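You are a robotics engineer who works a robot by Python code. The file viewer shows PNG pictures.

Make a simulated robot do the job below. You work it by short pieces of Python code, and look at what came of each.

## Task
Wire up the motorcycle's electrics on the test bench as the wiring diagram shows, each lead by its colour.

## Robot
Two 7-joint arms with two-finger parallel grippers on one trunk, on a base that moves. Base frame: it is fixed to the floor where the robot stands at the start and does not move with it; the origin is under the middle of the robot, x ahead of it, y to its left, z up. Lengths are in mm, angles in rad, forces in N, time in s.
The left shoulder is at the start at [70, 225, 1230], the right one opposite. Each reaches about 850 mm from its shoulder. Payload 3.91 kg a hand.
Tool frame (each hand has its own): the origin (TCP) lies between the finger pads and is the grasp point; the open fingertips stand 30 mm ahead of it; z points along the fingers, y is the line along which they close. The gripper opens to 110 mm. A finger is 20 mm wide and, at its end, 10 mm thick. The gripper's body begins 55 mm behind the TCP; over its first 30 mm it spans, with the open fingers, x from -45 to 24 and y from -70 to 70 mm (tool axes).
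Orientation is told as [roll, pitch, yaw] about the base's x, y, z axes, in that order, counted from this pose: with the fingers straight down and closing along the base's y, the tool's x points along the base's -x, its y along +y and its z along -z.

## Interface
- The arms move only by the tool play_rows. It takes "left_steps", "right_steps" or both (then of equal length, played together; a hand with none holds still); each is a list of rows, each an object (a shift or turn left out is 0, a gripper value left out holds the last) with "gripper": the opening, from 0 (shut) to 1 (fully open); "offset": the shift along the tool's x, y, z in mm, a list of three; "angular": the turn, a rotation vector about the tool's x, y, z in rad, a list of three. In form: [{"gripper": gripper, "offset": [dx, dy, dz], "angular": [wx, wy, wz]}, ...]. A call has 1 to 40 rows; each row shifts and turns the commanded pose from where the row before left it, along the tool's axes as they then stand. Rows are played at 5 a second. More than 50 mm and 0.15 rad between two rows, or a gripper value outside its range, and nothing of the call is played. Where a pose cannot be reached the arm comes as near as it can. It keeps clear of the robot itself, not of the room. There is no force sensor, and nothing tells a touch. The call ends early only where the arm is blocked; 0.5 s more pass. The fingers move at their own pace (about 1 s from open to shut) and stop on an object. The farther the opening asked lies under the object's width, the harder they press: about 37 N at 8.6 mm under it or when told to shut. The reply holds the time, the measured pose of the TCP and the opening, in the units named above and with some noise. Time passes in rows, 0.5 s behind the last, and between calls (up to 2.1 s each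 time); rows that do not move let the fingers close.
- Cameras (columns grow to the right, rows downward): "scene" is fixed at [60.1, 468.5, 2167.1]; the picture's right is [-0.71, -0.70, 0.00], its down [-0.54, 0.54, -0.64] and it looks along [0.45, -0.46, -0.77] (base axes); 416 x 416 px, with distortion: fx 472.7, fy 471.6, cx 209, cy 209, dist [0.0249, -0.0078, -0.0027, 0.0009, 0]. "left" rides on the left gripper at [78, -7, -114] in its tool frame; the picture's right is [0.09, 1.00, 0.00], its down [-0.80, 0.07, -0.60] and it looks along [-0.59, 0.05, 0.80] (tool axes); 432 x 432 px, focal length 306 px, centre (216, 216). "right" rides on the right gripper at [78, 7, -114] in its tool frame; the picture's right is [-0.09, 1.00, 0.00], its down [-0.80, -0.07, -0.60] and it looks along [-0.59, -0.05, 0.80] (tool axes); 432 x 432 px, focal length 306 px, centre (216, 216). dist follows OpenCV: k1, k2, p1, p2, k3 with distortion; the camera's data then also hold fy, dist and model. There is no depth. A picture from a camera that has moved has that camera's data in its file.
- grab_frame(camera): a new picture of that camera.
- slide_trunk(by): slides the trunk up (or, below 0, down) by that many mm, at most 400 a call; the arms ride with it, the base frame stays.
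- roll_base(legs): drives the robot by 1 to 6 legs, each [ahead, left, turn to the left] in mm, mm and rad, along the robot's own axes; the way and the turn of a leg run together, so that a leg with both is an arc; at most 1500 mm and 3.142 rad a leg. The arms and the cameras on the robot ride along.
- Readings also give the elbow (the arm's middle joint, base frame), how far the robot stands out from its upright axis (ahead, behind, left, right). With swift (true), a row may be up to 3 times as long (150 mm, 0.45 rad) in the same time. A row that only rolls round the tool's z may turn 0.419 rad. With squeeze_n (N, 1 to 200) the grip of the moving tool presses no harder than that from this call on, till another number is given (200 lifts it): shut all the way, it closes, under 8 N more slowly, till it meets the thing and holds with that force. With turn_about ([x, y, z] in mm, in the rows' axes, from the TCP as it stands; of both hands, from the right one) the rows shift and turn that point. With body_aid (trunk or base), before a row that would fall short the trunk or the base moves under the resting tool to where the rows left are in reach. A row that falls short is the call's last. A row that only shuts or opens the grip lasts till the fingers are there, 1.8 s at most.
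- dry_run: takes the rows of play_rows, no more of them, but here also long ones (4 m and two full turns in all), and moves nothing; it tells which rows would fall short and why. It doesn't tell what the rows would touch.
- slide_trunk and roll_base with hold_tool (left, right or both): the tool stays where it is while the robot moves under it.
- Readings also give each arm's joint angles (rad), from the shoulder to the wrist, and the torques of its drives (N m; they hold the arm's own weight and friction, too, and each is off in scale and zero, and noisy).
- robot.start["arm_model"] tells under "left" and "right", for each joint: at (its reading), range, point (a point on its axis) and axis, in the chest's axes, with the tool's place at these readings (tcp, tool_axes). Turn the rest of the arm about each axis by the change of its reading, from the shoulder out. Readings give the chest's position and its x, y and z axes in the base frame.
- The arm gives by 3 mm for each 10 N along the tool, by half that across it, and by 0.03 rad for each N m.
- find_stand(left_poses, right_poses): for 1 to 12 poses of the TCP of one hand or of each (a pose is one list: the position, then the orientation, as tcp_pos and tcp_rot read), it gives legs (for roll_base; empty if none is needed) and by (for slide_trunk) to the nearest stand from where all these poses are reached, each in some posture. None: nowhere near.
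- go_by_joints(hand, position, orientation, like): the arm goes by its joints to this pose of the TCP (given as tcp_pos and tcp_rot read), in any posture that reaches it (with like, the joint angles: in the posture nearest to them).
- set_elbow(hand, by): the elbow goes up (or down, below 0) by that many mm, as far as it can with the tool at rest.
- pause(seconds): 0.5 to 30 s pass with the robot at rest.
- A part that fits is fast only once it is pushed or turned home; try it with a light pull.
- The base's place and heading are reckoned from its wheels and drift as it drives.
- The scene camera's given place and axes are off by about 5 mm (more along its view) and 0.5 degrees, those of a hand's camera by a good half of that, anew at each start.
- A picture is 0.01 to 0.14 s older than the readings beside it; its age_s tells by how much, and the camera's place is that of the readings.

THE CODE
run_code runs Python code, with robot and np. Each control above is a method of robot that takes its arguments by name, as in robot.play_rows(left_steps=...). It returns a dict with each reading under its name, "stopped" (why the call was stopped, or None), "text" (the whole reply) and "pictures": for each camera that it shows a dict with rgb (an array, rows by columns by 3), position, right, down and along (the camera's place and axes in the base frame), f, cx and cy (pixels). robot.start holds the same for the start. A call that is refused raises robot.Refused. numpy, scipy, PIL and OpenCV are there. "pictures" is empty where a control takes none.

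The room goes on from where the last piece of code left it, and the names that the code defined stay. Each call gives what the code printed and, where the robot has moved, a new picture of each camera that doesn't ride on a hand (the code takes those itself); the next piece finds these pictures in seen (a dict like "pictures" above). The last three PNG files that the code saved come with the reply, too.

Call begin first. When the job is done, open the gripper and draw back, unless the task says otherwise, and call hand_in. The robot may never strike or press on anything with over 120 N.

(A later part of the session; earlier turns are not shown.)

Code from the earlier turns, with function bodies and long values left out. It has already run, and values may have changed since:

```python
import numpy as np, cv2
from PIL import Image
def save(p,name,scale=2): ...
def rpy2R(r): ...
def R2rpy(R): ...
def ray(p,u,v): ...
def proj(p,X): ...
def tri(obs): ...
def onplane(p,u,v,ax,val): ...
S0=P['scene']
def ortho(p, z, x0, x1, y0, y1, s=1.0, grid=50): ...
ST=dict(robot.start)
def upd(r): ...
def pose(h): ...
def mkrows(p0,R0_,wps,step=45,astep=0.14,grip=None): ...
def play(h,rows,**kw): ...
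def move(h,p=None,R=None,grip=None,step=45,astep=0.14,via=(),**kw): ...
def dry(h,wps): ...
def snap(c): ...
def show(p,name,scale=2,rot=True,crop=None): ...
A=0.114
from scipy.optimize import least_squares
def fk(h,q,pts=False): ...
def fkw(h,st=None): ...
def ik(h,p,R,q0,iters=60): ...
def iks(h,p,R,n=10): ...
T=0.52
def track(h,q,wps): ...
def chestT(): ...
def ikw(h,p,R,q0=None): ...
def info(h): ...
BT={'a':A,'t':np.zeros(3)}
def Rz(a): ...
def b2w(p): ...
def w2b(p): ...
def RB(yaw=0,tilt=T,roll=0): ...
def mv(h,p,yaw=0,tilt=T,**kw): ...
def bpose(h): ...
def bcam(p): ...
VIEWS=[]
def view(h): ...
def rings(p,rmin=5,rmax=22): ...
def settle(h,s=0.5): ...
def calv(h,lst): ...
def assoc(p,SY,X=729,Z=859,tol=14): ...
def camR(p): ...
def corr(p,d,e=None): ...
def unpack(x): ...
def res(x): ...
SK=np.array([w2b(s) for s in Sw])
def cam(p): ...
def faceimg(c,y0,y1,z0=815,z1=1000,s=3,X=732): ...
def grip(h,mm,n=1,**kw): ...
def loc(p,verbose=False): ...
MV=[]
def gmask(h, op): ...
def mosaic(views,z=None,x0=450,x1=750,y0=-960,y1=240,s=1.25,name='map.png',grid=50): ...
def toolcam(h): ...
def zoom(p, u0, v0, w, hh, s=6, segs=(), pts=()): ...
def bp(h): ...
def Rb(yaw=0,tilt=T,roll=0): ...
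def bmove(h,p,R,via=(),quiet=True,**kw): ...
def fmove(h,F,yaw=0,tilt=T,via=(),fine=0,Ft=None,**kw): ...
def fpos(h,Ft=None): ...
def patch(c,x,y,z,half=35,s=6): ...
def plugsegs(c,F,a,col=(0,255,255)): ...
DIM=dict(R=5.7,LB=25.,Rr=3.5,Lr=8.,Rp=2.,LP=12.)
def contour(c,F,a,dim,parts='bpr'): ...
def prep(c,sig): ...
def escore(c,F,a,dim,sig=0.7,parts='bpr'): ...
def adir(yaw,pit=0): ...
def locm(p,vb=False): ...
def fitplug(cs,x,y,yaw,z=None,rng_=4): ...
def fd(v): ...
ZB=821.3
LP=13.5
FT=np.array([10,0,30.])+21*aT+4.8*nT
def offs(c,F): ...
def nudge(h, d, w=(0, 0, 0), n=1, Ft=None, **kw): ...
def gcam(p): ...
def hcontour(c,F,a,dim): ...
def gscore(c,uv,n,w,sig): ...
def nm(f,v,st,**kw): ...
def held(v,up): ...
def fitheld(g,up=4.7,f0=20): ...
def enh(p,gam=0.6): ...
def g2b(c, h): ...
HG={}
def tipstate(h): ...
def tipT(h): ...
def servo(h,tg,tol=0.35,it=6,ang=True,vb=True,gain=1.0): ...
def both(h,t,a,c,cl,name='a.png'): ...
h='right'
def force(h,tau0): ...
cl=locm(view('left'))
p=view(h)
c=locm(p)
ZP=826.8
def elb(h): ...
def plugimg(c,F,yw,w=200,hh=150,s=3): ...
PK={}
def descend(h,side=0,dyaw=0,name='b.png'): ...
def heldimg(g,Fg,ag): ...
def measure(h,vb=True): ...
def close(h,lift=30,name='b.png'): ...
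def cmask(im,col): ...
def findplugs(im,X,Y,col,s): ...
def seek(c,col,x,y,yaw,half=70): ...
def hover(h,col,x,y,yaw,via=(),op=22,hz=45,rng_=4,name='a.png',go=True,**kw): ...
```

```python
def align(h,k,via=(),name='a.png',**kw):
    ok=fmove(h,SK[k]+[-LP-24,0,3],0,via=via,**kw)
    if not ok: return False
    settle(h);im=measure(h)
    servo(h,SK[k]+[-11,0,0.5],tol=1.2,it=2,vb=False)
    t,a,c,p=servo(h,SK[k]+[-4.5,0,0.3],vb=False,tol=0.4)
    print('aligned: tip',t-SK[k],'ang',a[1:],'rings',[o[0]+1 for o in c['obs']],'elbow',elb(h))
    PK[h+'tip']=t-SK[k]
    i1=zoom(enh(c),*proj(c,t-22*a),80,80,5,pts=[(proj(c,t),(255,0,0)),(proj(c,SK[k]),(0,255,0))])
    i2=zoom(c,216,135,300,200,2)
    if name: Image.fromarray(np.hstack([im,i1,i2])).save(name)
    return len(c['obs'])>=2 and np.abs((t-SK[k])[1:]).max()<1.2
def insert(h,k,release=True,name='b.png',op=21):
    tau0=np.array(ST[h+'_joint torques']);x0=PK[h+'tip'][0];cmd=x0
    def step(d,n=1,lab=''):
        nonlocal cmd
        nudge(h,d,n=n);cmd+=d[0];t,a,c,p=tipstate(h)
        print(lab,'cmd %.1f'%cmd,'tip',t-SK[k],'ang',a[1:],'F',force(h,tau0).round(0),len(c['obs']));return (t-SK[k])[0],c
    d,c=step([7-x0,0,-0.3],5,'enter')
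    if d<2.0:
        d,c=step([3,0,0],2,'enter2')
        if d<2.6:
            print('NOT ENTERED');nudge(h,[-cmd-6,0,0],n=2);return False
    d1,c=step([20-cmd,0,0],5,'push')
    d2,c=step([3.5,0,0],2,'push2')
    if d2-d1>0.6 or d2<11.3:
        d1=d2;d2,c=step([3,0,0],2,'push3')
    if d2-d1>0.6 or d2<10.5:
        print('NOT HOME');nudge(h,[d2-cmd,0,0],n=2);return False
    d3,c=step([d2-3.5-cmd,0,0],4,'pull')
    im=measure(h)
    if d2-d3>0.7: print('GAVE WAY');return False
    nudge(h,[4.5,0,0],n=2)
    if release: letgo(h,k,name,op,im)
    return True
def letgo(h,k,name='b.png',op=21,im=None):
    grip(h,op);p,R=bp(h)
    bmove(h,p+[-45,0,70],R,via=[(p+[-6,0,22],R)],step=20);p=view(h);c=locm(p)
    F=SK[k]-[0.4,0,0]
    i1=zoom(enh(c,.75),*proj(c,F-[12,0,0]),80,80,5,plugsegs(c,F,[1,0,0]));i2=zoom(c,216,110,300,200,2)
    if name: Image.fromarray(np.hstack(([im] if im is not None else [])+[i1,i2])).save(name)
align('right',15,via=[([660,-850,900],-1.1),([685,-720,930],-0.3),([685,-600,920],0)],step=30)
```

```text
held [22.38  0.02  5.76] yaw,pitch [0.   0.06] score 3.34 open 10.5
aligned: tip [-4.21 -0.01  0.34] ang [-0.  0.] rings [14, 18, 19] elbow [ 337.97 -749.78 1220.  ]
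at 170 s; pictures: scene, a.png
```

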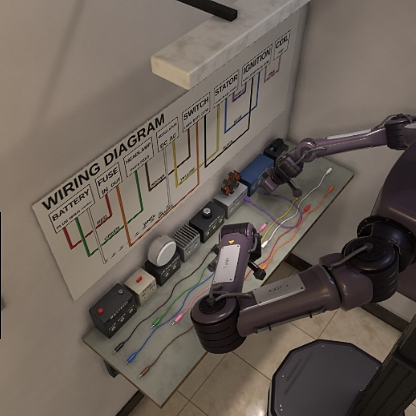

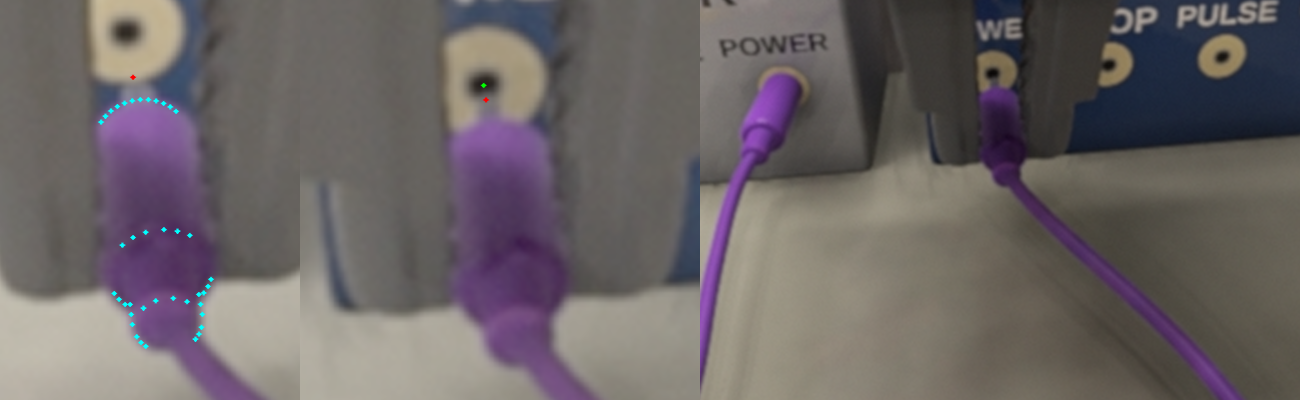

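```python
print(insert('right',15))
```

```text
enter cmd 7.0 tip [ 5.35  0.11 -0.31] ang [ 0. -0.] F [ 7. -0. -2.] 4
push cmd 20.0 tip [13.9  0.1 -0.6] ang [ 0.   -0.01] F [14.  1. -4.] 4
push2 cmd 23.5 tip [15.42  0.08 -0.66] ang [ 0.   -0.01] F [18.  2. -6.] 4
push3 cmd 26.5 tip [15.5   0.05 -0.91] ang [ 0.   -0.02] F [22.  2. -6.] 4
pull cmd 12.0 tip [15.56 -0.03 -0.9 ] ang [-0.  0.] F [-5.  0.  4.] 3
held [21.42  0.36  6.36] yaw,pitch [0.01 0.1 ] score 2.91 open 10.5
True
at 179 s; pictures: scene, b.png
```

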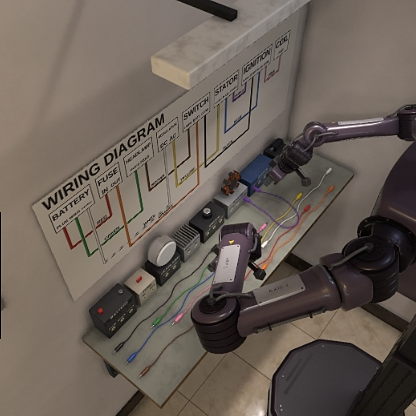

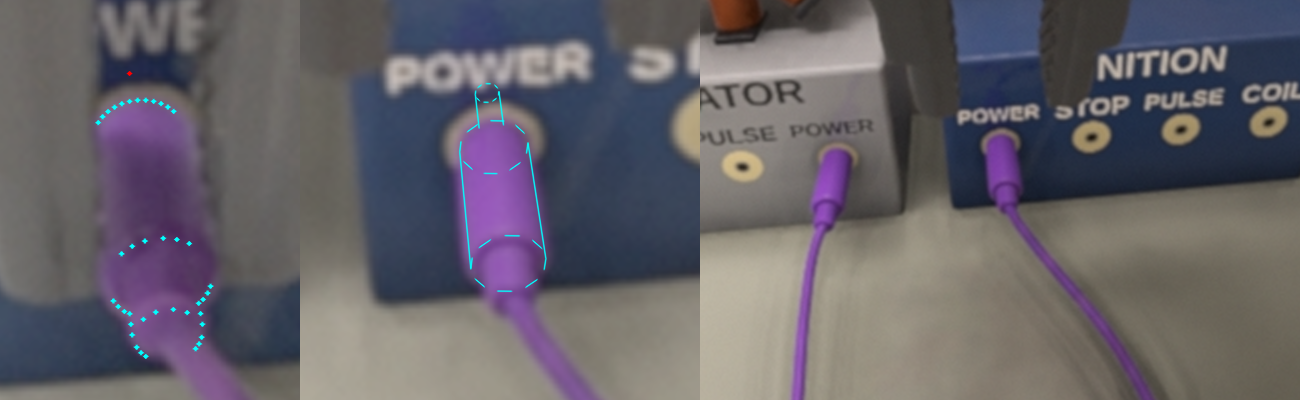

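```python
def survey(L=(),R=(),z=1030,x=545,tilt=0.1,keep=(),**kw):
    vs=list(keep)
    for h,ys in(('left',L),('right',R)):
        for y in ys:
            if not bmove(h,np.array([x,y,z],float),Rb(0,tilt),grip=1.0): continue
            settle(h);vs.append(view(h))
    if vs:
        im=mosaic(vs,**kw)
    return vs
def listplugs(vs,cols,x0=450,x1=728):
    s=2;im=mosaic(vs,z=ZP,x0=x0,x1=x1,y0=-925,y1=215,s=s,name=None,grid=5000)
    Y,X=np.meshgrid(np.arange(215,-925,-1/s),np.arange(x1,x0,-1/s))
    for col in cols: print(col,[(round(a),round(b),round(c,2)) for a,b,c,ar in findplugs(im,X,Y,col,s)])
vs=survey(L=(-200,),R=(-690,-500),y0=-940,y1=0,s=1.5)
print(elb('right'))
listplugs(vs,['yellow','white','red','orange','pink','blue','black','green','brown'])
```

```text
[ 408.63 -759.53 1356.1 ]
yellow [(588, -691, np.float64(-1.55))]
white [(566, -880, np.float64(-1.55)), (565, -400, np.float64(1.57))]
red [(533, -180, np.float64(1.56))]
orange [(512, -799, np.float64(-1.57))]
pink [(614, -7, np.float64(1.54)), (611, -484, np.float64(-1.56))]
blue [(638, -306, np.float64(-1.55))]
black []
green [(658, 42, np.float64(1.52)), (658, -434, np.float64(-1.57))]
brown [(561, -306, np.float64(-1.64))]
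at 186 s; pictures: scene, map.png
```

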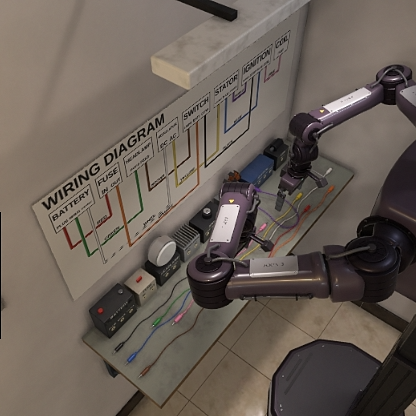

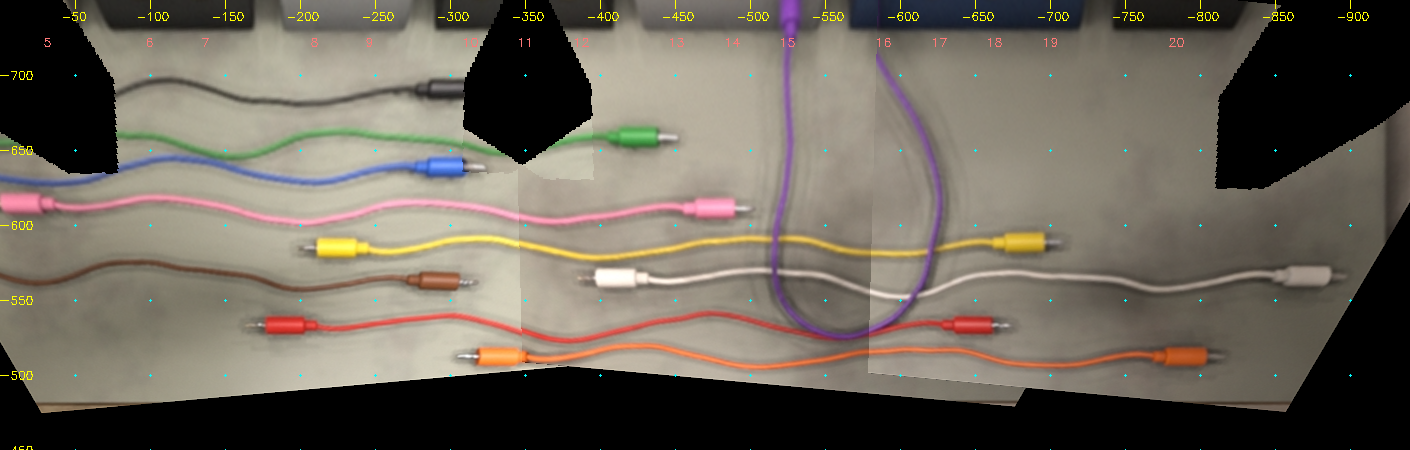

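```python
TS=3.0;TY1,TY0,TZ1,TZ0=170,-835,930,855
def rect(c,y1,y0,z1,z0,X):
    Y,Z=np.meshgrid(y1-np.arange(int(round((y1-y0)*TS)))/TS,z1-np.arange(int(round((z1-z0)*TS)))/TS);W=np.stack([np.full_like(Y,X),Y,Z],-1)
    uv=proj(c,W).astype(np.float32);d=W-c['position'];fr=(d@c['along'])>20
    if 'gray' not in c: c['gray']=np.sqrt(c['rgb'].astype(np.float32).mean(2)+5)
    im=cv2.remap(c['gray'],uv[...,0],uv[...,1],cv2.INTER_CUBIC);m=cv2.remap(c['mask'],uv[...,0],uv[...,1],cv2.INTER_NEAREST)*fr
    r=np.linalg.norm(d,axis=2);return im,m,d[...,0]/r,r
CAL=[locm(p) for p in VIEWS[:21]]
BOX=[(157,44),(22,-52),(-71,-168),(-192,-267),(-293,-405),(-431,-542),(-569,-717),(-745,-820)]
def build(X):
    LM=[]
    for (ya,yb) in BOX:
        for z in((871,) if ya>100 else (871,888.5))+((916,) if ya>100 else ()):
            for y in np.arange(ya-9,yb+8,-9.):
                best=None
                for c in CAL:
                    if len(c['obs'])<4: continue
                    uv=proj(c,[X,y,z])
                    if not(0<uv[0]<432 and 0<uv[1]<235): continue
                    im,m,cs,r=rect(c,y+8,y-8,z+6,z-6,X)
                    if m.min()<1: continue
                    q=cs.mean()**2/r.mean()
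                    if best is None or q>best[0]: best=(q,im)
                if best is None: continue
                im=best[1];gy,gx=np.gradient(cv2.GaussianBlur(im,(0,0),1.5));ev=np.linalg.eigvalsh([[(gx*gx).mean(),(gx*gy).mean()],[(gx*gy).mean(),(gy*gy).mean()]])
                if ev[0]>0.004: LM.append((np.array([X,y,z]),im))
    return LM
def lmobs(c,LM,rad=5,thr=0.86):
    out=[]
    for w,tp in LM:
        d=w-c['position']
        if d@c['along']<30 or d[0]/np.linalg.norm(d)<0.45 or np.linalg.norm(d)>380: continue
        uv=proj(c,w)
        if not(6<uv[0]<426 and 6<uv[1]<228) or c['mask'][int(uv[1]),int(uv[0])]<1: continue
        im,m,cs,r=rect(c,w[1]+8+rad,w[1]-8-rad,w[2]+6+rad,w[2]-6-rad,w[0])
        R=cv2.matchTemplate(im,tp,cv2.TM_CCOEFF_NORMED);j,i=np.unravel_index(R.argmax(),R.shape)
        if R[j,i]<thr or not(0<i<R.shape[1]-1 and 0<j<R.shape[0]-1) or m[j:j+tp.shape[0],i:i+tp.shape[1]].mean()<0.97: continue
        di=0.5*(R[j,i-1]-R[j,i+1])/(R[j,i-1]-2*R[j,i]+R[j,i+1]);dj=0.5*(R[j-1,i]-R[j+1,i])/(R[j-1,i]-2*R[j,i]+R[j+1,i])
        o=np.array([0,rad-(i+di)/TS,rad-(j+dj)/TS]);out.append((w,proj(c,w+o),o))
    return out
for X in(732,733,734):
    LM=build(X);o=np.array([q[2] for c in CAL if len(c['obs'])>=4 for q in lmobs(c,LM)]);print(X,len(LM),len(o),np.abs(o).mean(0),np.percentile(np.abs(o),95,axis=0))
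```

```text
732 128 447 [0.   0.11 0.07] [0.   0.32 0.2 ]
733 128 445 [0.   0.21 0.1 ] [0.   0.65 0.3 ]
734 126 441 [0.   0.51 0.22] [0.   1.53 0.7 ]
at 186 s; pictures: none, as the robot has not moved
```

```python
LM=build(732)
def allobs(c,p,rad=5,tol=10):
    if 'rings' not in p: p['rings']=rings(p)
    obs=[];ro=[]
    for u,v in p['rings']:
        w=onplane(c,u,v,0,732);k=int(np.argmin(abs(SK[:,1]-w[1])))
        if np.linalg.norm(SK[k]-w)<tol: obs.append((SK[k],np.array([u,v]),0.15));ro.append(k+1)
    obs+=[(w,uv,0.4) for w,uv,o in lmobs(c,LM,rad)]
    return obs,ro
def loc(p,verbose=False):
    if 'loc' in p: return dict(p['loc'])
    c=cam(p);c['mask']=gmask(p['hand'],p['st'][p['hand']+'_opening'])
    obs,ro=allobs(c,p);c['obs']=[(k-1,) for k in ro];c['nobs']=len(obs);c['e']=np.zeros(6)
    if len(obs)>=2 or ro:
        W=np.array([o[0] for o in obs]);UV=np.array([o[1] for o in obs]);sg=np.array([o[2] for o in obs])[:,None]
        f=lambda e:np.r_[((proj(corr(c,np.zeros(6),e),W)-UV)/sg).ravel(),e[:3]/1.5,e[3:]/0.002]
        s=least_squares(f,np.zeros(6),x_scale=[1,1,1,.002,.002,.002],loss='soft_l1',f_scale=1)
        s=least_squares(f,s.x,x_scale=[1,1,1,.002,.002,.002],loss='cauchy',f_scale=2)
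        c=corr(c,np.zeros(6),s.x);c['e']=s.x
        if verbose: print('loc',ro,len(obs),np.r_[s.x[:3],1000*s.x[3:]],round(float(np.median(np.abs(s.fun[:2*len(obs)]))),2))
    p['loc']=c
    return dict(c)
for p in VIEWS: 
    if 'loc' not in p and any(p is q for q in vs+MV): loc(p)
def basey(): return w2b(ST['robot x, y, heading'][:2]+[0])
def reloc(hs=('left','right')):
    ps=[view(h) for h in hs]
    for it,(rad,tol) in enumerate(((14,17),(5,8))):
        data=[]
        for p in ps:
            c=cam(p);c['mask']=gmask(p['hand'],p['st'][p['hand']+'_opening']);obs,ro=allobs(c,p,rad,tol)
            if obs: data.append((c,np.array([o[0] for o in obs]),np.array([o[1] for o in obs]),np.array([o[2] for o in obs])[:,None]))
        b0=basey()
        def f(x):
            r=[x[:2]/20,x[2:3]/0.01]
            for i,(c,W,UV,sg) in enumerate(data):
                e=x[3+6*i:9+6*i];W2=(W-b0)@Rz(x[2]).T+b0+[x[0],x[1],0]
                r+=[((proj(corr(c,np.zeros(6),e),W2)-UV)/sg).ravel(),e[:3]/1.0,e[3:]/0.002]
            return np.concatenate(r)
        n=3+6*len(data);s=least_squares(f,np.zeros(n),x_scale='jac',loss='soft_l1');x=s.x
        BT['t']=b2w(b0+[x[0],x[1],0]-Rz(x[2])@b0);BT['a']+=x[2]
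        print('reloc',[len(d[1]) for d in data],x[:2],round(x[2]*1000,1),'base at',basey())
def tostand(y,x=None):
    b=basey();hd=ST['robot x, y, heading'][2]-BT['a']
    d=Rz(-hd)@np.array([0 if x is None else x-b[0],y-b[1],0])
    r=upd(robot.roll_base(legs=[[float(d[0]),float(d[1]),0]]));print('base',basey(),ST['stands out'])
def park(h,dy=None,z=990,x=600,grip=1.0,**kw):
    y=basey()[1]+(dy if dy is not None else (240 if h=='left' else -210))
    return bmove(h,np.array([x,y,z],float),Rb(0,T),grip=grip,**kw)
print(basey())
park('left');park('right');print(elb('left'),elb('right'))
tostand(-465);settle('left');reloc()
```

```text
[ 112.7  -339.12    0.  ]
[ 331.13  141.32 1349.1 ] [ 355.73 -802.86 1340.8 ]
STOPPED: stopped in leg 1: the robot was blocked (the scanner: something stands in an arm's way); the commanded pose is now the measured one
base [ 106.04 -414.55    0.  ] [517.0, 265.0, 550.0, 539.0]
reloc [50, 35] [-0.14 -0.31] 0.2 base at [ 106.17 -414.33    0.  ]
reloc [49, 35] [-0.01 -0.01] 0.0 base at [ 106.18 -414.32    0.  ]
at 194 s; pictures: scene
```

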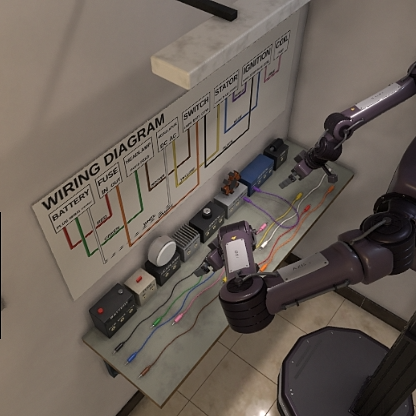

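```python
print(elb('right'),ST['right_joint torques'])
upd(robot.set_elbow(hand='right',by=-180));print(elb('right'),ST['stands out']);info('right')
# wall corner from the first scene picture: vertical corner line meets the back wall plane
n=np.array([np.cos(A),np.sin(A),0]); d0=n@np.array([758.7,298,0])
for uv in [(862,415),(890,220),(925,30)]:
    o,d=ray(S0,uv[0]/3,uv[1]/3); print(w2b(o+d*(d0-n@o)/(n@d)))
```

```text
[ 357.63 -879.36 1339.4 ] [11.44, 1.83, 8.39, 2.16, 0.68, -0.28, -0.06]
[ 223.77 -823.63 1168.7 ] [517.0, 265.0, 550.0, 487.0]
right [665.7, -556.7, 988.7] [-0.002, -0.519, 0.11] q [0.086, 0.679, -0.384, 1.92, -0.845, -1.061, 1.468] elb [314.3, -794.1, 1168.7] open 109.8
[ 789.87 -932.13  827.78]
[ 789.82 -917.83 1152.3 ]
[ 789.85 -925.36 1388.33]
at 197 s; pictures: scene
```

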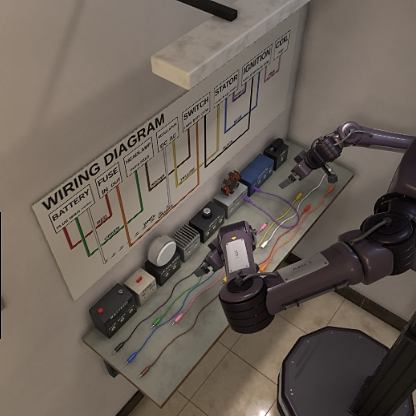

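```python
upd(robot.set_elbow(hand='right',by=-80));print(elb('right'),ST['stands out'])
def fdry(h,lst):
    return dry(h,[(b2w(np.array(F,float)-Rb(yw)@FT),RB(yw)) for F,yw in lst])
print(fdry('left',[([580,-330,930],0.8),([565,-400,870],1.57),([565,-400,827],1.57),([560,-200,850],1.57),([600,0,880],0.9),([732,63,856],0)]))
```

```text
[ 155.13 -701.59 1107.2 ] [517.0, 265.0, 551.0, 342.0]
left hand would fall short: row 2, 3 (row 2: the arm would meet the robot's body; short by 5.0 mm and 0.035 rad; another posture of the arm reaches the last pose; with body_aid the robot looks for a place from which the rows are in reach)
at 198 s; pictures: scene
```

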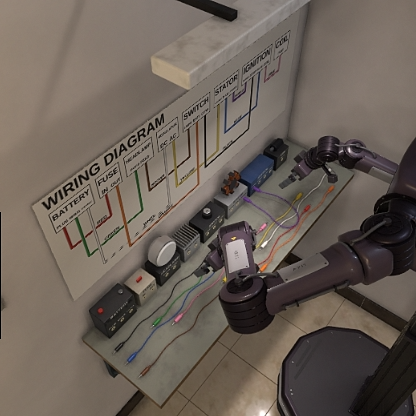

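```python
tostand(-485,110);settle('left');reloc()
print(fdry('left',[([580,-330,930],0.8),([565,-400,870],1.57),([565,-400,827],1.57),([560,-200,850],1.57),([600,0,880],0.9),([732,63,856],0)]))
```

```text
base [ 115.9  -488.85    0.  ] [518.0, 265.0, 547.0, 347.0]
reloc [31, 35] [ 0.58 -0.31] -0.3 base at [ 115.24 -488.34    0.  ]
reloc [31, 35] [-0.    0.01] -0.0 base at [ 115.25 -488.35    0.  ]
every row is in reach
at 200 s; pictures: scene
```

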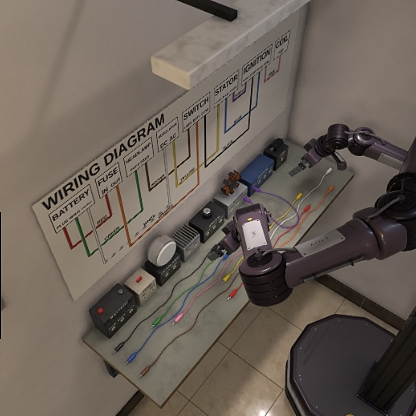

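```python
print(hover('left','white',565,-400,1.57,via=[([580,-330,930],0.8)],op=20))
```

```text
hover: plug [ 563.6  -399.72  826.8 ] 1.563 score 3.08 rings 0 elbow [ 312.96 -264.06 1131.5 ] q [0.422, 0.042, -0.956, 1.203, 0.073, -1.817, 2.314]
True
at 205 s; pictures: scene, a.png
```

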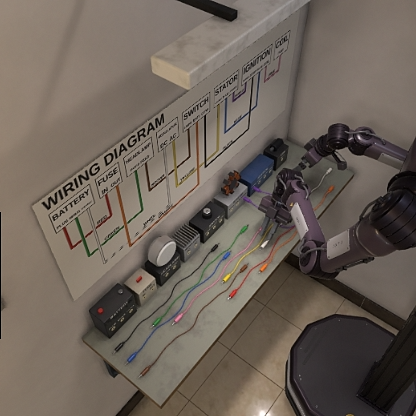

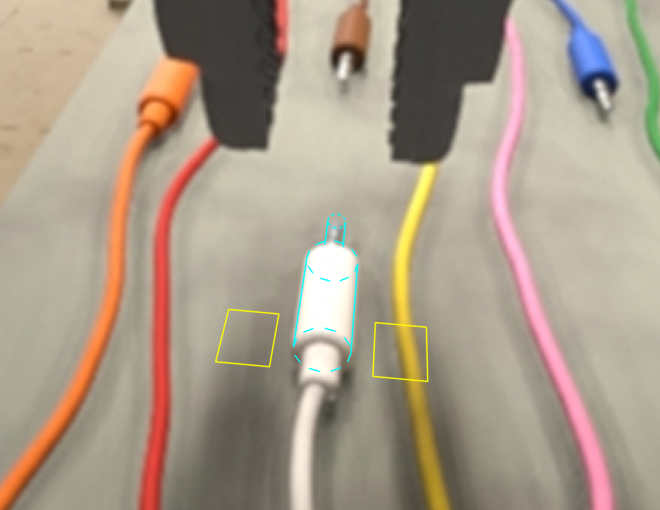

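```python
def descend(h,side=0,push=0,dyaw=0,fw=21.5,press=1.5):
    F,yw,off=PK[h];a=adir(yw);l=adir(yw+np.pi/2);op=ST[h+'_opening']
    fmove(h,F-off+[0,0,12]+side*l,yw+dyaw);p=view(h);c=locm(p)
    F1,yw1,sc=fitplug([c],F[0],F[1],yw,z=ZP,rng_=2)
    if np.linalg.norm(F1-F)>5 or sc<1.8: print('fit differs',F1,yw1,sc);F1=F;yw1=yw
    M,o=g2b(c,h);f=o+M@np.array([fw,0,5.5]);d=F1+side*l-f;dy=(yw1+dyaw-np.arctan2(M[1,0],M[0,0])+np.pi)%(2*np.pi)-np.pi
    nudge(h,[d[0],d[1],0],[0,0,dy if abs(dy)>0.03 else 0])
    if push:
        nudge(h,[0,0,d[2]+4.2],n=2);nudge(h,push*l,n=3);nudge(h,[0,0,-4.2-press],n=2)
    else: nudge(h,[0,0,d[2]-press],n=3)
    y0=float(np.clip(-side-push,-(op/2-5.5),op/2-5.5))
    for it in range(3):
        p=view(h);g=gcam(p);g['mask']=np.ones((432,432),np.float32);Fg,yg,sc=fitplug([g],fw,y0,-dyaw,z=5.3,rng_=2);c=locm(p);M,o=g2b(c,h)
        print('down: in grip',Fg,round(yg,3),round(sc,2),'corner z',round(o[2]-ZB,1),c['nobs'])
        if abs(Fg[0]-fw)<1.6 or it==2 or sc<1.8: break
        nudge(h,[0,0,4]);nudge(h,(Fg[0]-fw)*a);nudge(h,[0,0,-4])
    PK[h+'img']=zoom(enh(g,.75),*proj(g,[12,0,5]),100,100,4,plugsegs(g,Fg,adir(yg)))
    return Fg,sc
Fg,sc=descend('left',side=2,push=6)
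if sc>2: close('left',lift=15)
```

```text
down: in grip [24.72 -4.6   5.3 ] 0.007 3.09 corner z -1.0 0
down: in grip [22.12 -4.54  5.3 ] -0.0 3.06 corner z -1.6 0
opening 10.3
held [25.72 -0.44  2.86] yaw,pitch [-0.01 -0.11] score 2.66 open 10.3
at 213 s; pictures: scene, b.png
```

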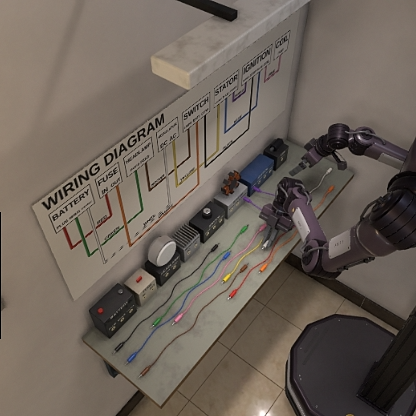

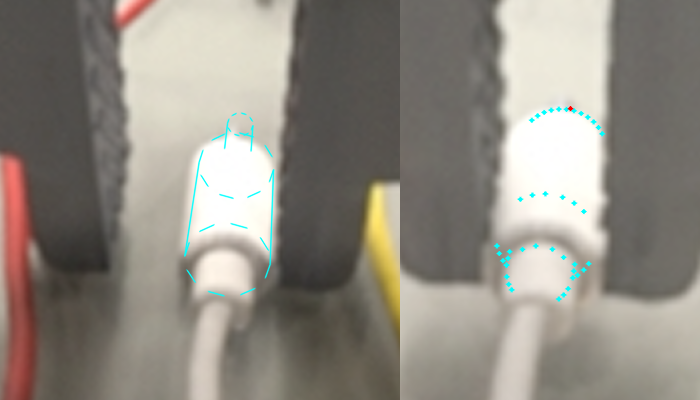

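```python
def fitheld(g,up=5.0,f0=21.3):
    def f(v,sig):
        F,a=held(v,up);return -gscore(g,*hcontour(g,F,a,DIM),sig)+0.05*v[1]**2+0.2*v[3]**2+0.05*(v[2]-0.4)**2+0.005*(v[0]-f0)**2
    cand=sorted([(f([x,0,pt,0],1.2),x,pt) for x in np.arange(f0-6,f0+6.1,1) for pt in np.arange(-2,3.1,1)])[:4]
    s=min([nm(lambda v:f(v,0.7),nm(lambda v:f(v,1.2),[x,0,pt,0],0.5).x,0.3) for _,x,pt in cand],key=lambda s:s.fun)
    F,a=held(s.x,up);return F,a,-s.fun
def scn(name='s.png',box=(70,120,360,400),s=3):
    a=snap('scene')['rgb'][box[1]:box[3],box[0]:box[2]];a=cv2.resize(a,None,fx=s,fy=s,interpolation=cv2.INTER_CUBIC)
    if name: Image.fromarray(a).save(name)
    return a
h='left';ims=[]
for y in(-200,-110,-20):
    fmove(h,[550,y,852],1.57,step=15);ims.append(scn(None,(215,150,335,290),3))
Image.fromarray(np.hstack(ims)).save('a.png');print(ST['left_opening'])
```

```text
10.3
at 220 s; pictures: scene, a.png
```

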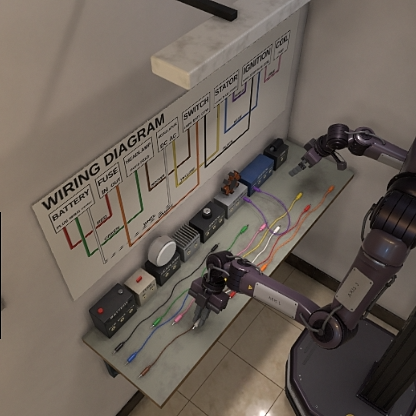

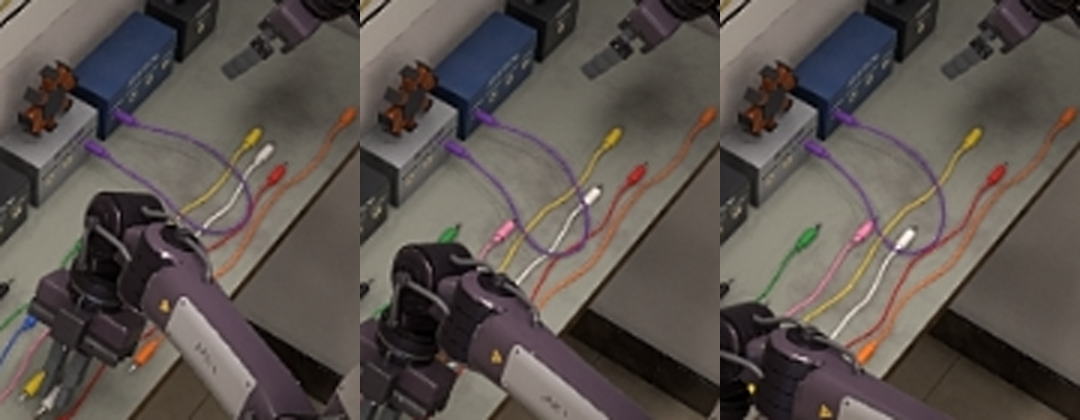

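```python
def align(h,k,via=(),name='a.png',**kw):
    ok=fmove(h,SK[k]+[-LP-24,0,3],0,via=via,**kw)
    if not ok: return False
    settle(h);im=measure(h)
    servo(h,SK[k]+[-11,0,0.5],tol=1.2,it=2,vb=False)
    t,a,c,p=servo(h,SK[k]+[-4.5,0,0.2],vb=False,tol=0.4)
    print('aligned: tip',t-SK[k],'ang',a[1:],'rings',[o[0]+1 for o in c['obs']],c['nobs'],'elbow',elb(h))
    PK[h+'tip']=t-SK[k]
    i1=zoom(enh(c),*proj(c,t-22*a),80,80,5,pts=[(proj(c,t),(255,0,0)),(proj(c,SK[k]),(0,255,0))])
    i2=zoom(c,216,135,300,200,2)
    if name: Image.fromarray(np.hstack([im,i1,i2])).save(name)
    return c['nobs']>=4 and np.abs((t-SK[k])[1:]).max()<1.2
print(align('left',2,via=[([560,90,870],1.4),([660,80,895],0.3)],step=25))
```

```text
held [21.16  0.1   5.83] yaw,pitch [-0.    0.05] score 3.26 open 10.3
aligned: tip [-5.17 -0.14  0.31] ang [-0.  0.] rings [5, 4, 3, 2, 1] 10 elbow [ 322.07  -73.91 1217.5 ]
True
at 229 s; pictures: scene, a.png
```

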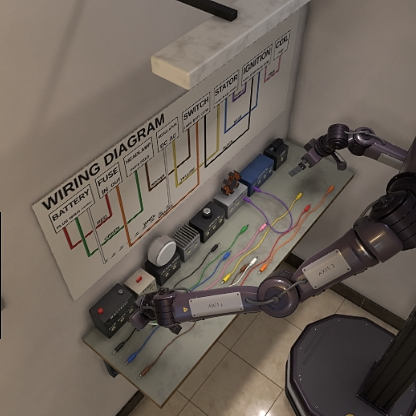

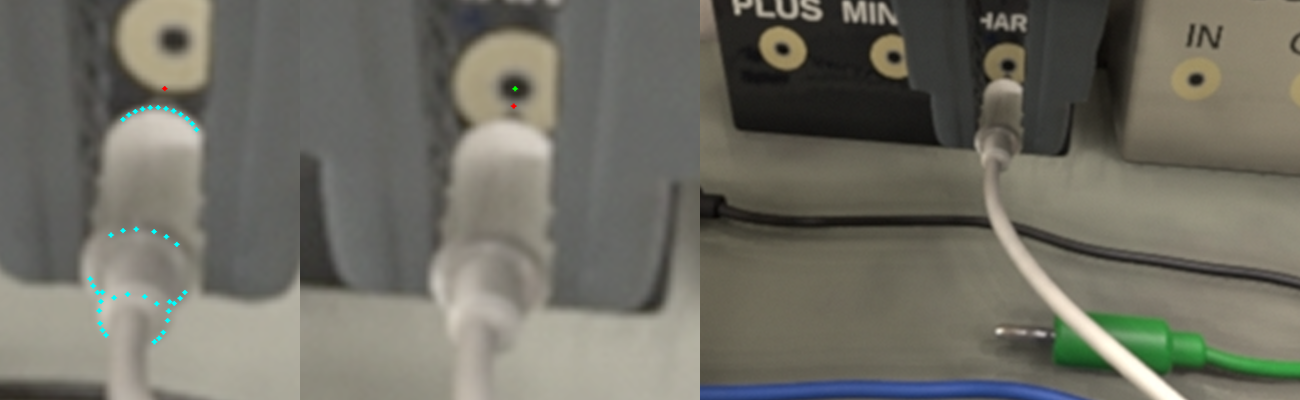

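```python
print(insert('left',2))
```

```text
enter cmd 7.0 tip [5.6  0.18 0.53] ang [-0. -0.] F [ 5.  0. -3.] 4
push cmd 20.0 tip [13.7   0.37  0.05] ang [-0.   -0.01] F [16.  1. -6.] 4
push2 cmd 23.5 tip [15.07  0.39 -0.48] ang [-0.   -0.02] F [22.  1. -7.] 4
push3 cmd 26.5 tip [15.43  0.42 -1.63] ang [-0.   -0.02] F [24.  1. -4.] 4
pull cmd 11.9 tip [15.49  0.4  -1.56] ang [-0.  0.] F [-5. -4.  6.] 4
held [20.48  0.12  6.98] yaw,pitch [-0.01  0.12] score 3.21 open 10.3
True
at 238 s; pictures: scene, b.png
```

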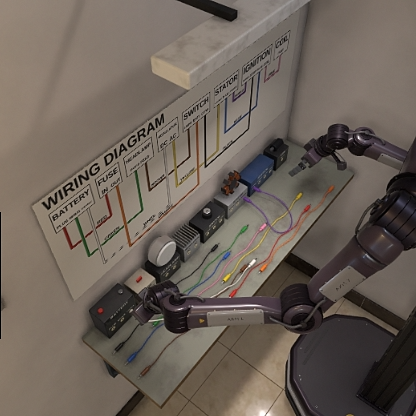

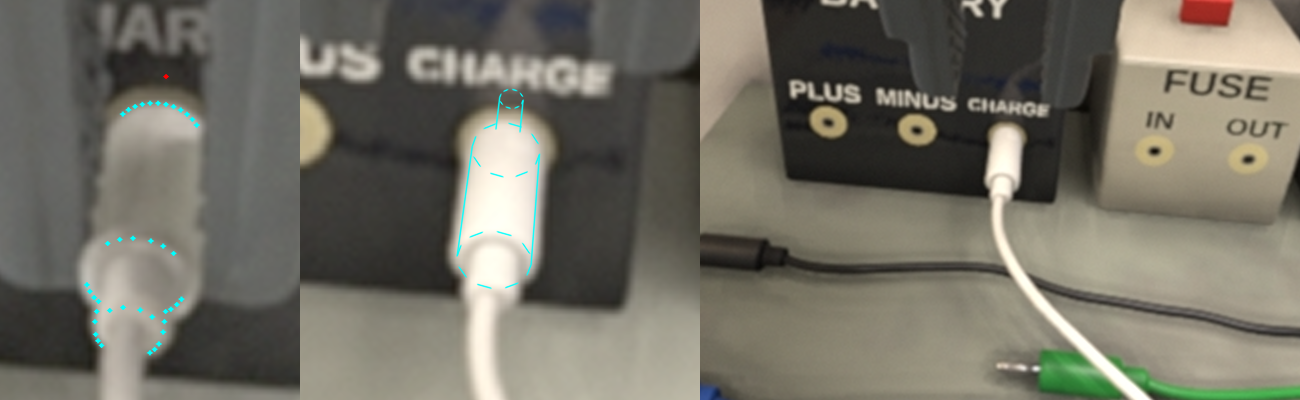

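```python
def gap(c,k):
    a=np.array([1.,0,0]);xs=np.arange(-9,3,0.2)
    sc=[escore(c,SK[k]+[x,0,0],a,DIM,0.7,'br') for x in xs];i=int(np.argmax(sc));return round(-xs[i],1),round(sc[i],2)
def letgo(h,k,name='b.png',op=21,im=None):
    grip(h,op);p,R=bp(h)
    bmove(h,p+[-30,0,75],R,via=[(p+[-5,0,22],R)],step=20);p=view(h);c=locm(p)
    F=SK[k]-[0.0,0,0];print('released; gap,score',gap(c,k),c['nobs'])
    i1=zoom(enh(c,.75),*proj(c,F-[12,0,0]),80,80,5,plugsegs(c,F,[1,0,0]));i2=zoom(c,216,110,300,200,2)
    if name: Image.fromarray(np.hstack(([im] if im is not None else [])+[i1,i2])).save(name)
def insert(h,k,release=True,name='b.png',op=21):
    tau0=np.array(ST[h+'_joint torques']);x0=PK[h+'tip'][0];cmd=x0
    def step(d,n=1,lab=''):
        nonlocal cmd
        nudge(h,d,n=n);cmd+=d[0];t,a,c,p=tipstate(h)
        print(lab,'cmd %.1f'%cmd,'tip',t-SK[k],'F',force(h,tau0).round(0),c['nobs']);return (t-SK[k])[0],c
    d,c=step([7-x0,0,-0.2],5,'enter')
    if d<2.0:
        d,c=step([3,0,0],2,'enter2')
        if d<2.6:
            print('NOT ENTERED');nudge(h,[-cmd-6,0,0],n=2);return False
    d1,c=step([21-cmd,0,1.4],5,'push');up=1.4
    d2,c=step([3,0,0.7],2,'push2');up+=0.7
    if d2-d1>0.6 or d2<12.3:
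        d1=d2;d2,c=step([3,0,0.7],2,'push3');up+=0.7
    if d2-d1>0.7 or d2<10.5:
        print('NOT HOME');nudge(h,[d2-cmd,0,-up],n=2);return False
    d3,c=step([d2-3.5-cmd,0,-up],4,'pull')
    im=measure(h)
    if d2-d3>0.7: print('GAVE WAY');return False
    nudge(h,[4.5,0,0],n=2)
    if release: letgo(h,k,name,op,im)
    return True
c=locm(view('left'));print('white',gap(c,2))
c=locm(view('right'));print('purple',gap(c,14),gap(c,15))
park('left');tostand(-240,110);settle('left');reloc()
print(hover('right','pink',611,-484,-1.56,via=[([610,-470,930],-0.7)],op=22))
```

```text
white (np.float64(0.8), np.float64(3.85))
purple (np.float64(0.4), np.float64(3.7)) (np.float64(2.2), np.float64(3.43))
base [ 110.08 -233.63    0.  ] [515.0, 265.0, 368.0, 345.0]
reloc [29, 46] [-0.65 -0.51] -2.9 base at [ 110.74 -233.02    0.  ]
reloc [29, 46] [-0.    0.04] -0.1 base at [ 110.74 -233.06    0.  ]
hover: plug [ 610.59 -490.1   826.8 ] -1.562 score 3.31 rings 0 elbow [ 309.33 -530.07 1135.4 ] q [0.389, 0.293, -0.824, 1.251, 0.674, -1.698, 1.555]
True
at 246 s; pictures: scene, a.png
```

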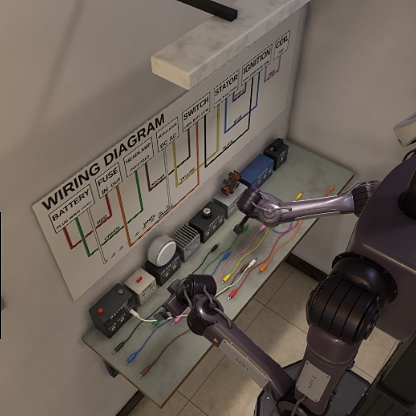

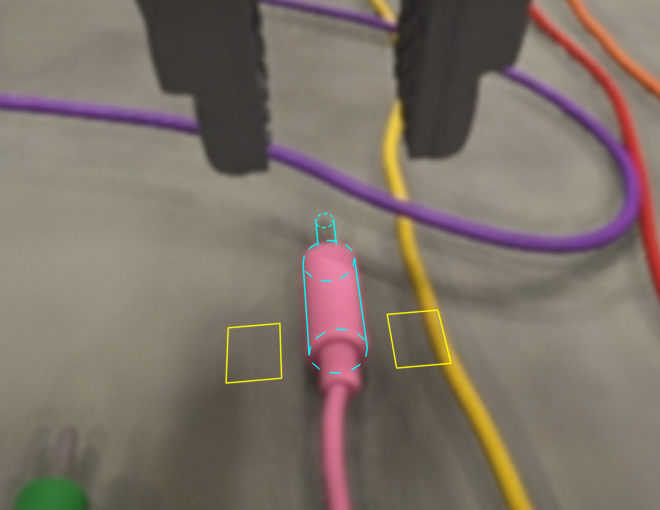

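```python
h='right'
Fg,sc=descend(h,side=4,fw=22)
if sc>2:
    close(h,lift=45)
    if 9.5<ST[h+'_opening']<11.5:
        print(align(h,19,via=[([612,-560,885],-1.56),([615,-790,885],-1.4),([665,-800,885],-0.4)],step=25))
```

```text
down: in grip [25.65 -3.96  5.3 ] 0.002 3.11 corner z -2.0 0
down: in grip [22.66 -3.59  5.3 ] -0.0 3.18 corner z -2.2 0
opening 10.3
held [21.18  0.08  5.98] yaw,pitch [0.   0.06] score 3.13 open 10.3
held [21.7   0.04  6.09] yaw,pitch [-0.    0.06] score 3.34 open 10.3
aligned: tip [-5.29 -0.31  0.03] ang [-0. -0.] rings [19] 5 elbow [ 325.02 -625.2  1199.  ]
True
at 261 s; pictures: scene, b.png, a.png
```

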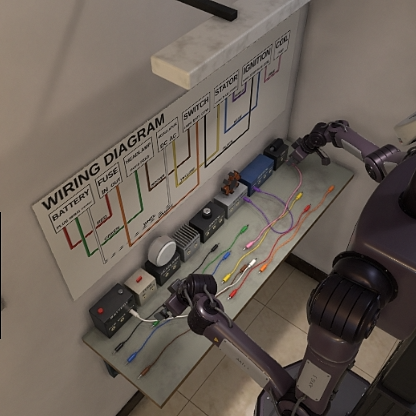

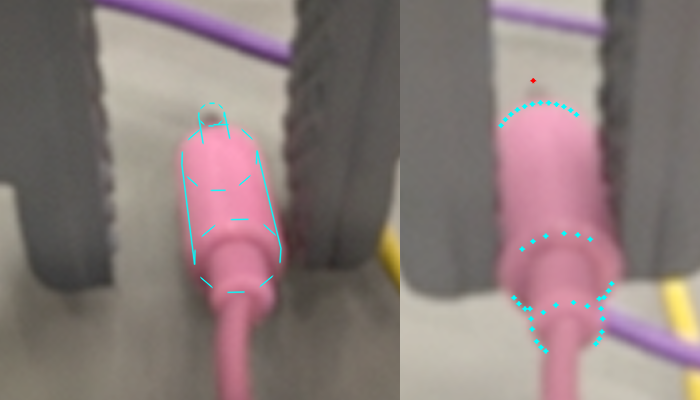

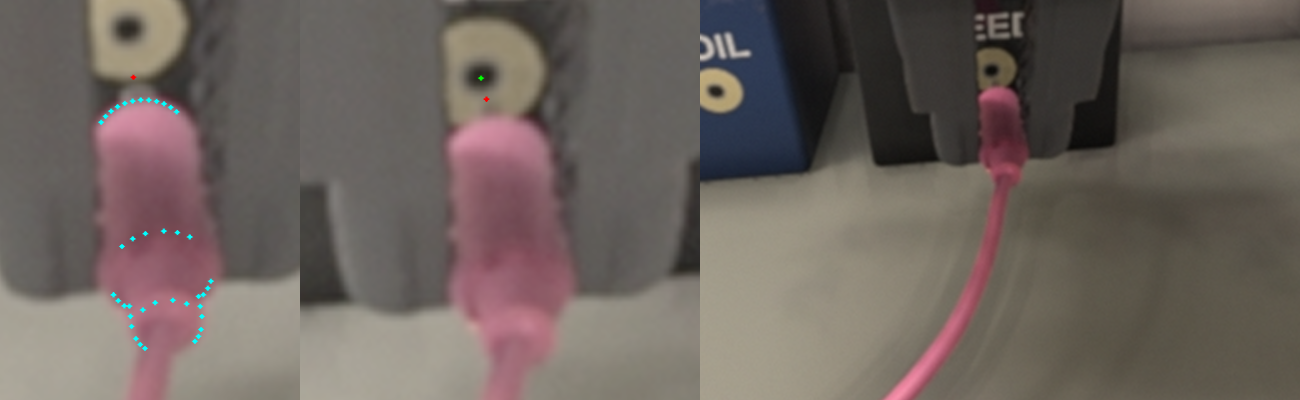

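```python
if insert('right',19):
    vs=survey(L=(-200,),R=(-640,-470),y0=-900,y1=100,s=1.4)
    print(elb('right'));listplugs(vs,['yellow','white','red','orange','pink','blue','black','green','brown'])
```

```text
enter cmd 7.0 tip [6.53 0.14 0.14] F [ 3.  0. -0.] 5
push cmd 21.0 tip [15.35  0.23 -0.54] F [14.  0. -2.] 4
push2 cmd 24.0 tip [15.52  0.09 -0.51] F [16.  0.  1.] 4
pull cmd 12.0 tip [15.64  0.15 -0.34] F [-3.  1.  0.] 4
held [20.22  0.31  6.89] yaw,pitch [-0.    0.11] score 2.98 open 10.3
released; gap,score (np.float64(0.0), np.float64(3.38)) 20
[ 353.1  -699.64 1330.4 ]
yellow [(588, -691, np.float64(-1.54))]
white [(553, -336, np.float64(-1.55))]
red [(533, -180, np.float64(1.56)), (533, -659, np.float64(-1.58))]
orange [(513, -800, np.float64(-1.57)), (512, -326, np.float64(1.57))]
pink [(604, -373, np.float64(1.42))]
blue [(638, -305, np.float64(-1.58))]
black []
green [(660, 34, np.float64(1.32)), (658, -434, np.float64(-1.59))]
brown [(562, -307, np.float64(-1.6))]
at 279 s; pictures: scene, b.png, map.png
```

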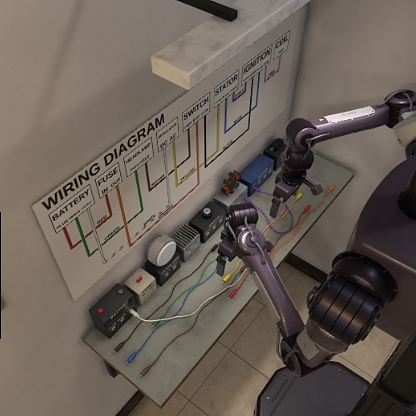

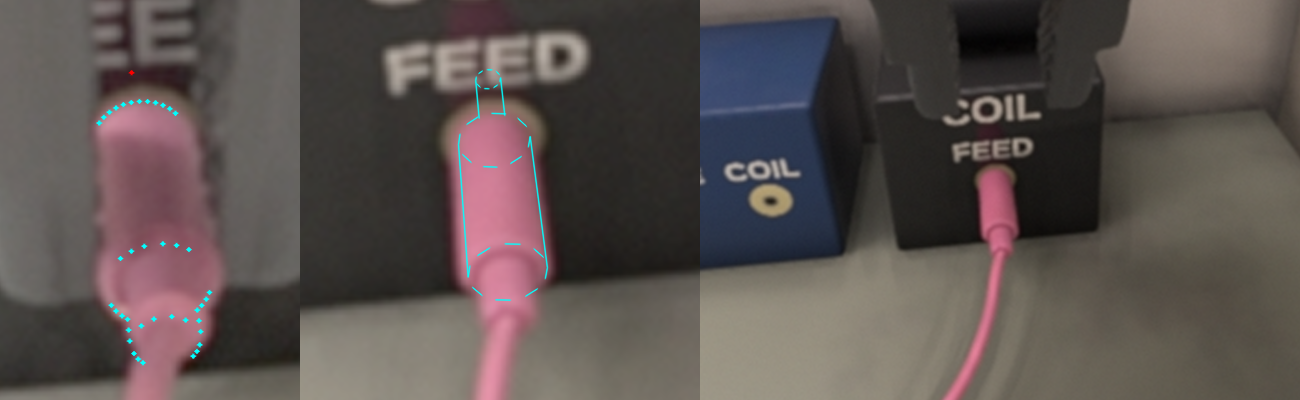

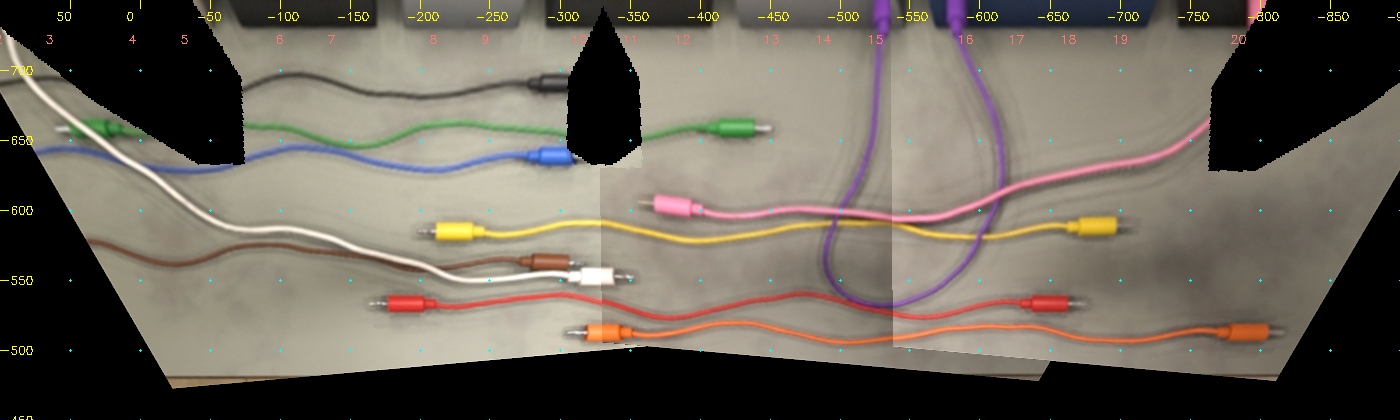

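```python
park('left')
def pick(h,col,x,y,yaw,via=(),op=22,side=0,push=0,lift=45,**kw):
    if not hover(h,col,x,y,yaw,via=via,op=op,name='c.png',**kw): return False
    Fg,sc=descend(h,side=side,push=push,fw=22)
    if sc<2 or abs(Fg[0]-22)>2.5: Image.fromarray(PK[h+'img']).save('b.png');return False
    close(h,lift=lift)
    a=cv2.resize(np.array(Image.open('c.png')),(518,400),interpolation=cv2.INTER_AREA)
    Image.fromarray(np.hstack([a,np.array(Image.open('b.png'))])).save('b.png');os.remove('c.png')
    return 9.5<ST[h+'_opening']<11.5
import os
h='right'
if pick(h,'pink',604,-373,1.42,via=[([605,-420,930],0.8)],side=-2):
    print(align(h,18,via=[([640,-420,930],1.0),([680,-560,940],0.4),([690,-700,920],0)],step=25))
```

```text
hover: plug [ 604.15 -369.06  826.8 ] 1.425 score 3.32 rings 3 elbow [ 374.64 -660.33 1288.9 ] q [1.049, 0.826, -1.702, 1.4, -0.668, 0.152, 0.674]
down: in grip [26.32  2.89  5.3 ] 0.009 3.07 corner z -1.7 0
down: in grip [18.53  1.95  5.3 ] 0.013 3.05 corner z -1.1 0
down: in grip [21.78  2.35  5.3 ] 0.015 3.1 corner z -0.8 0
opening 10.3
held [20.89  0.34  5.66] yaw,pitch [0.01 0.04] score 3.45 open 10.2
held [21.6   0.05  5.76] yaw,pitch [-0.    0.04] score 3.41 open 10.2
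aligned: tip [-4.78 -0.26 -0.07] ang [ 0. -0.] rings [17, 18] 9 elbow [ 327.18 -692.82 1284.8 ]
True
at 301 s; pictures: scene, b.png, a.png
```

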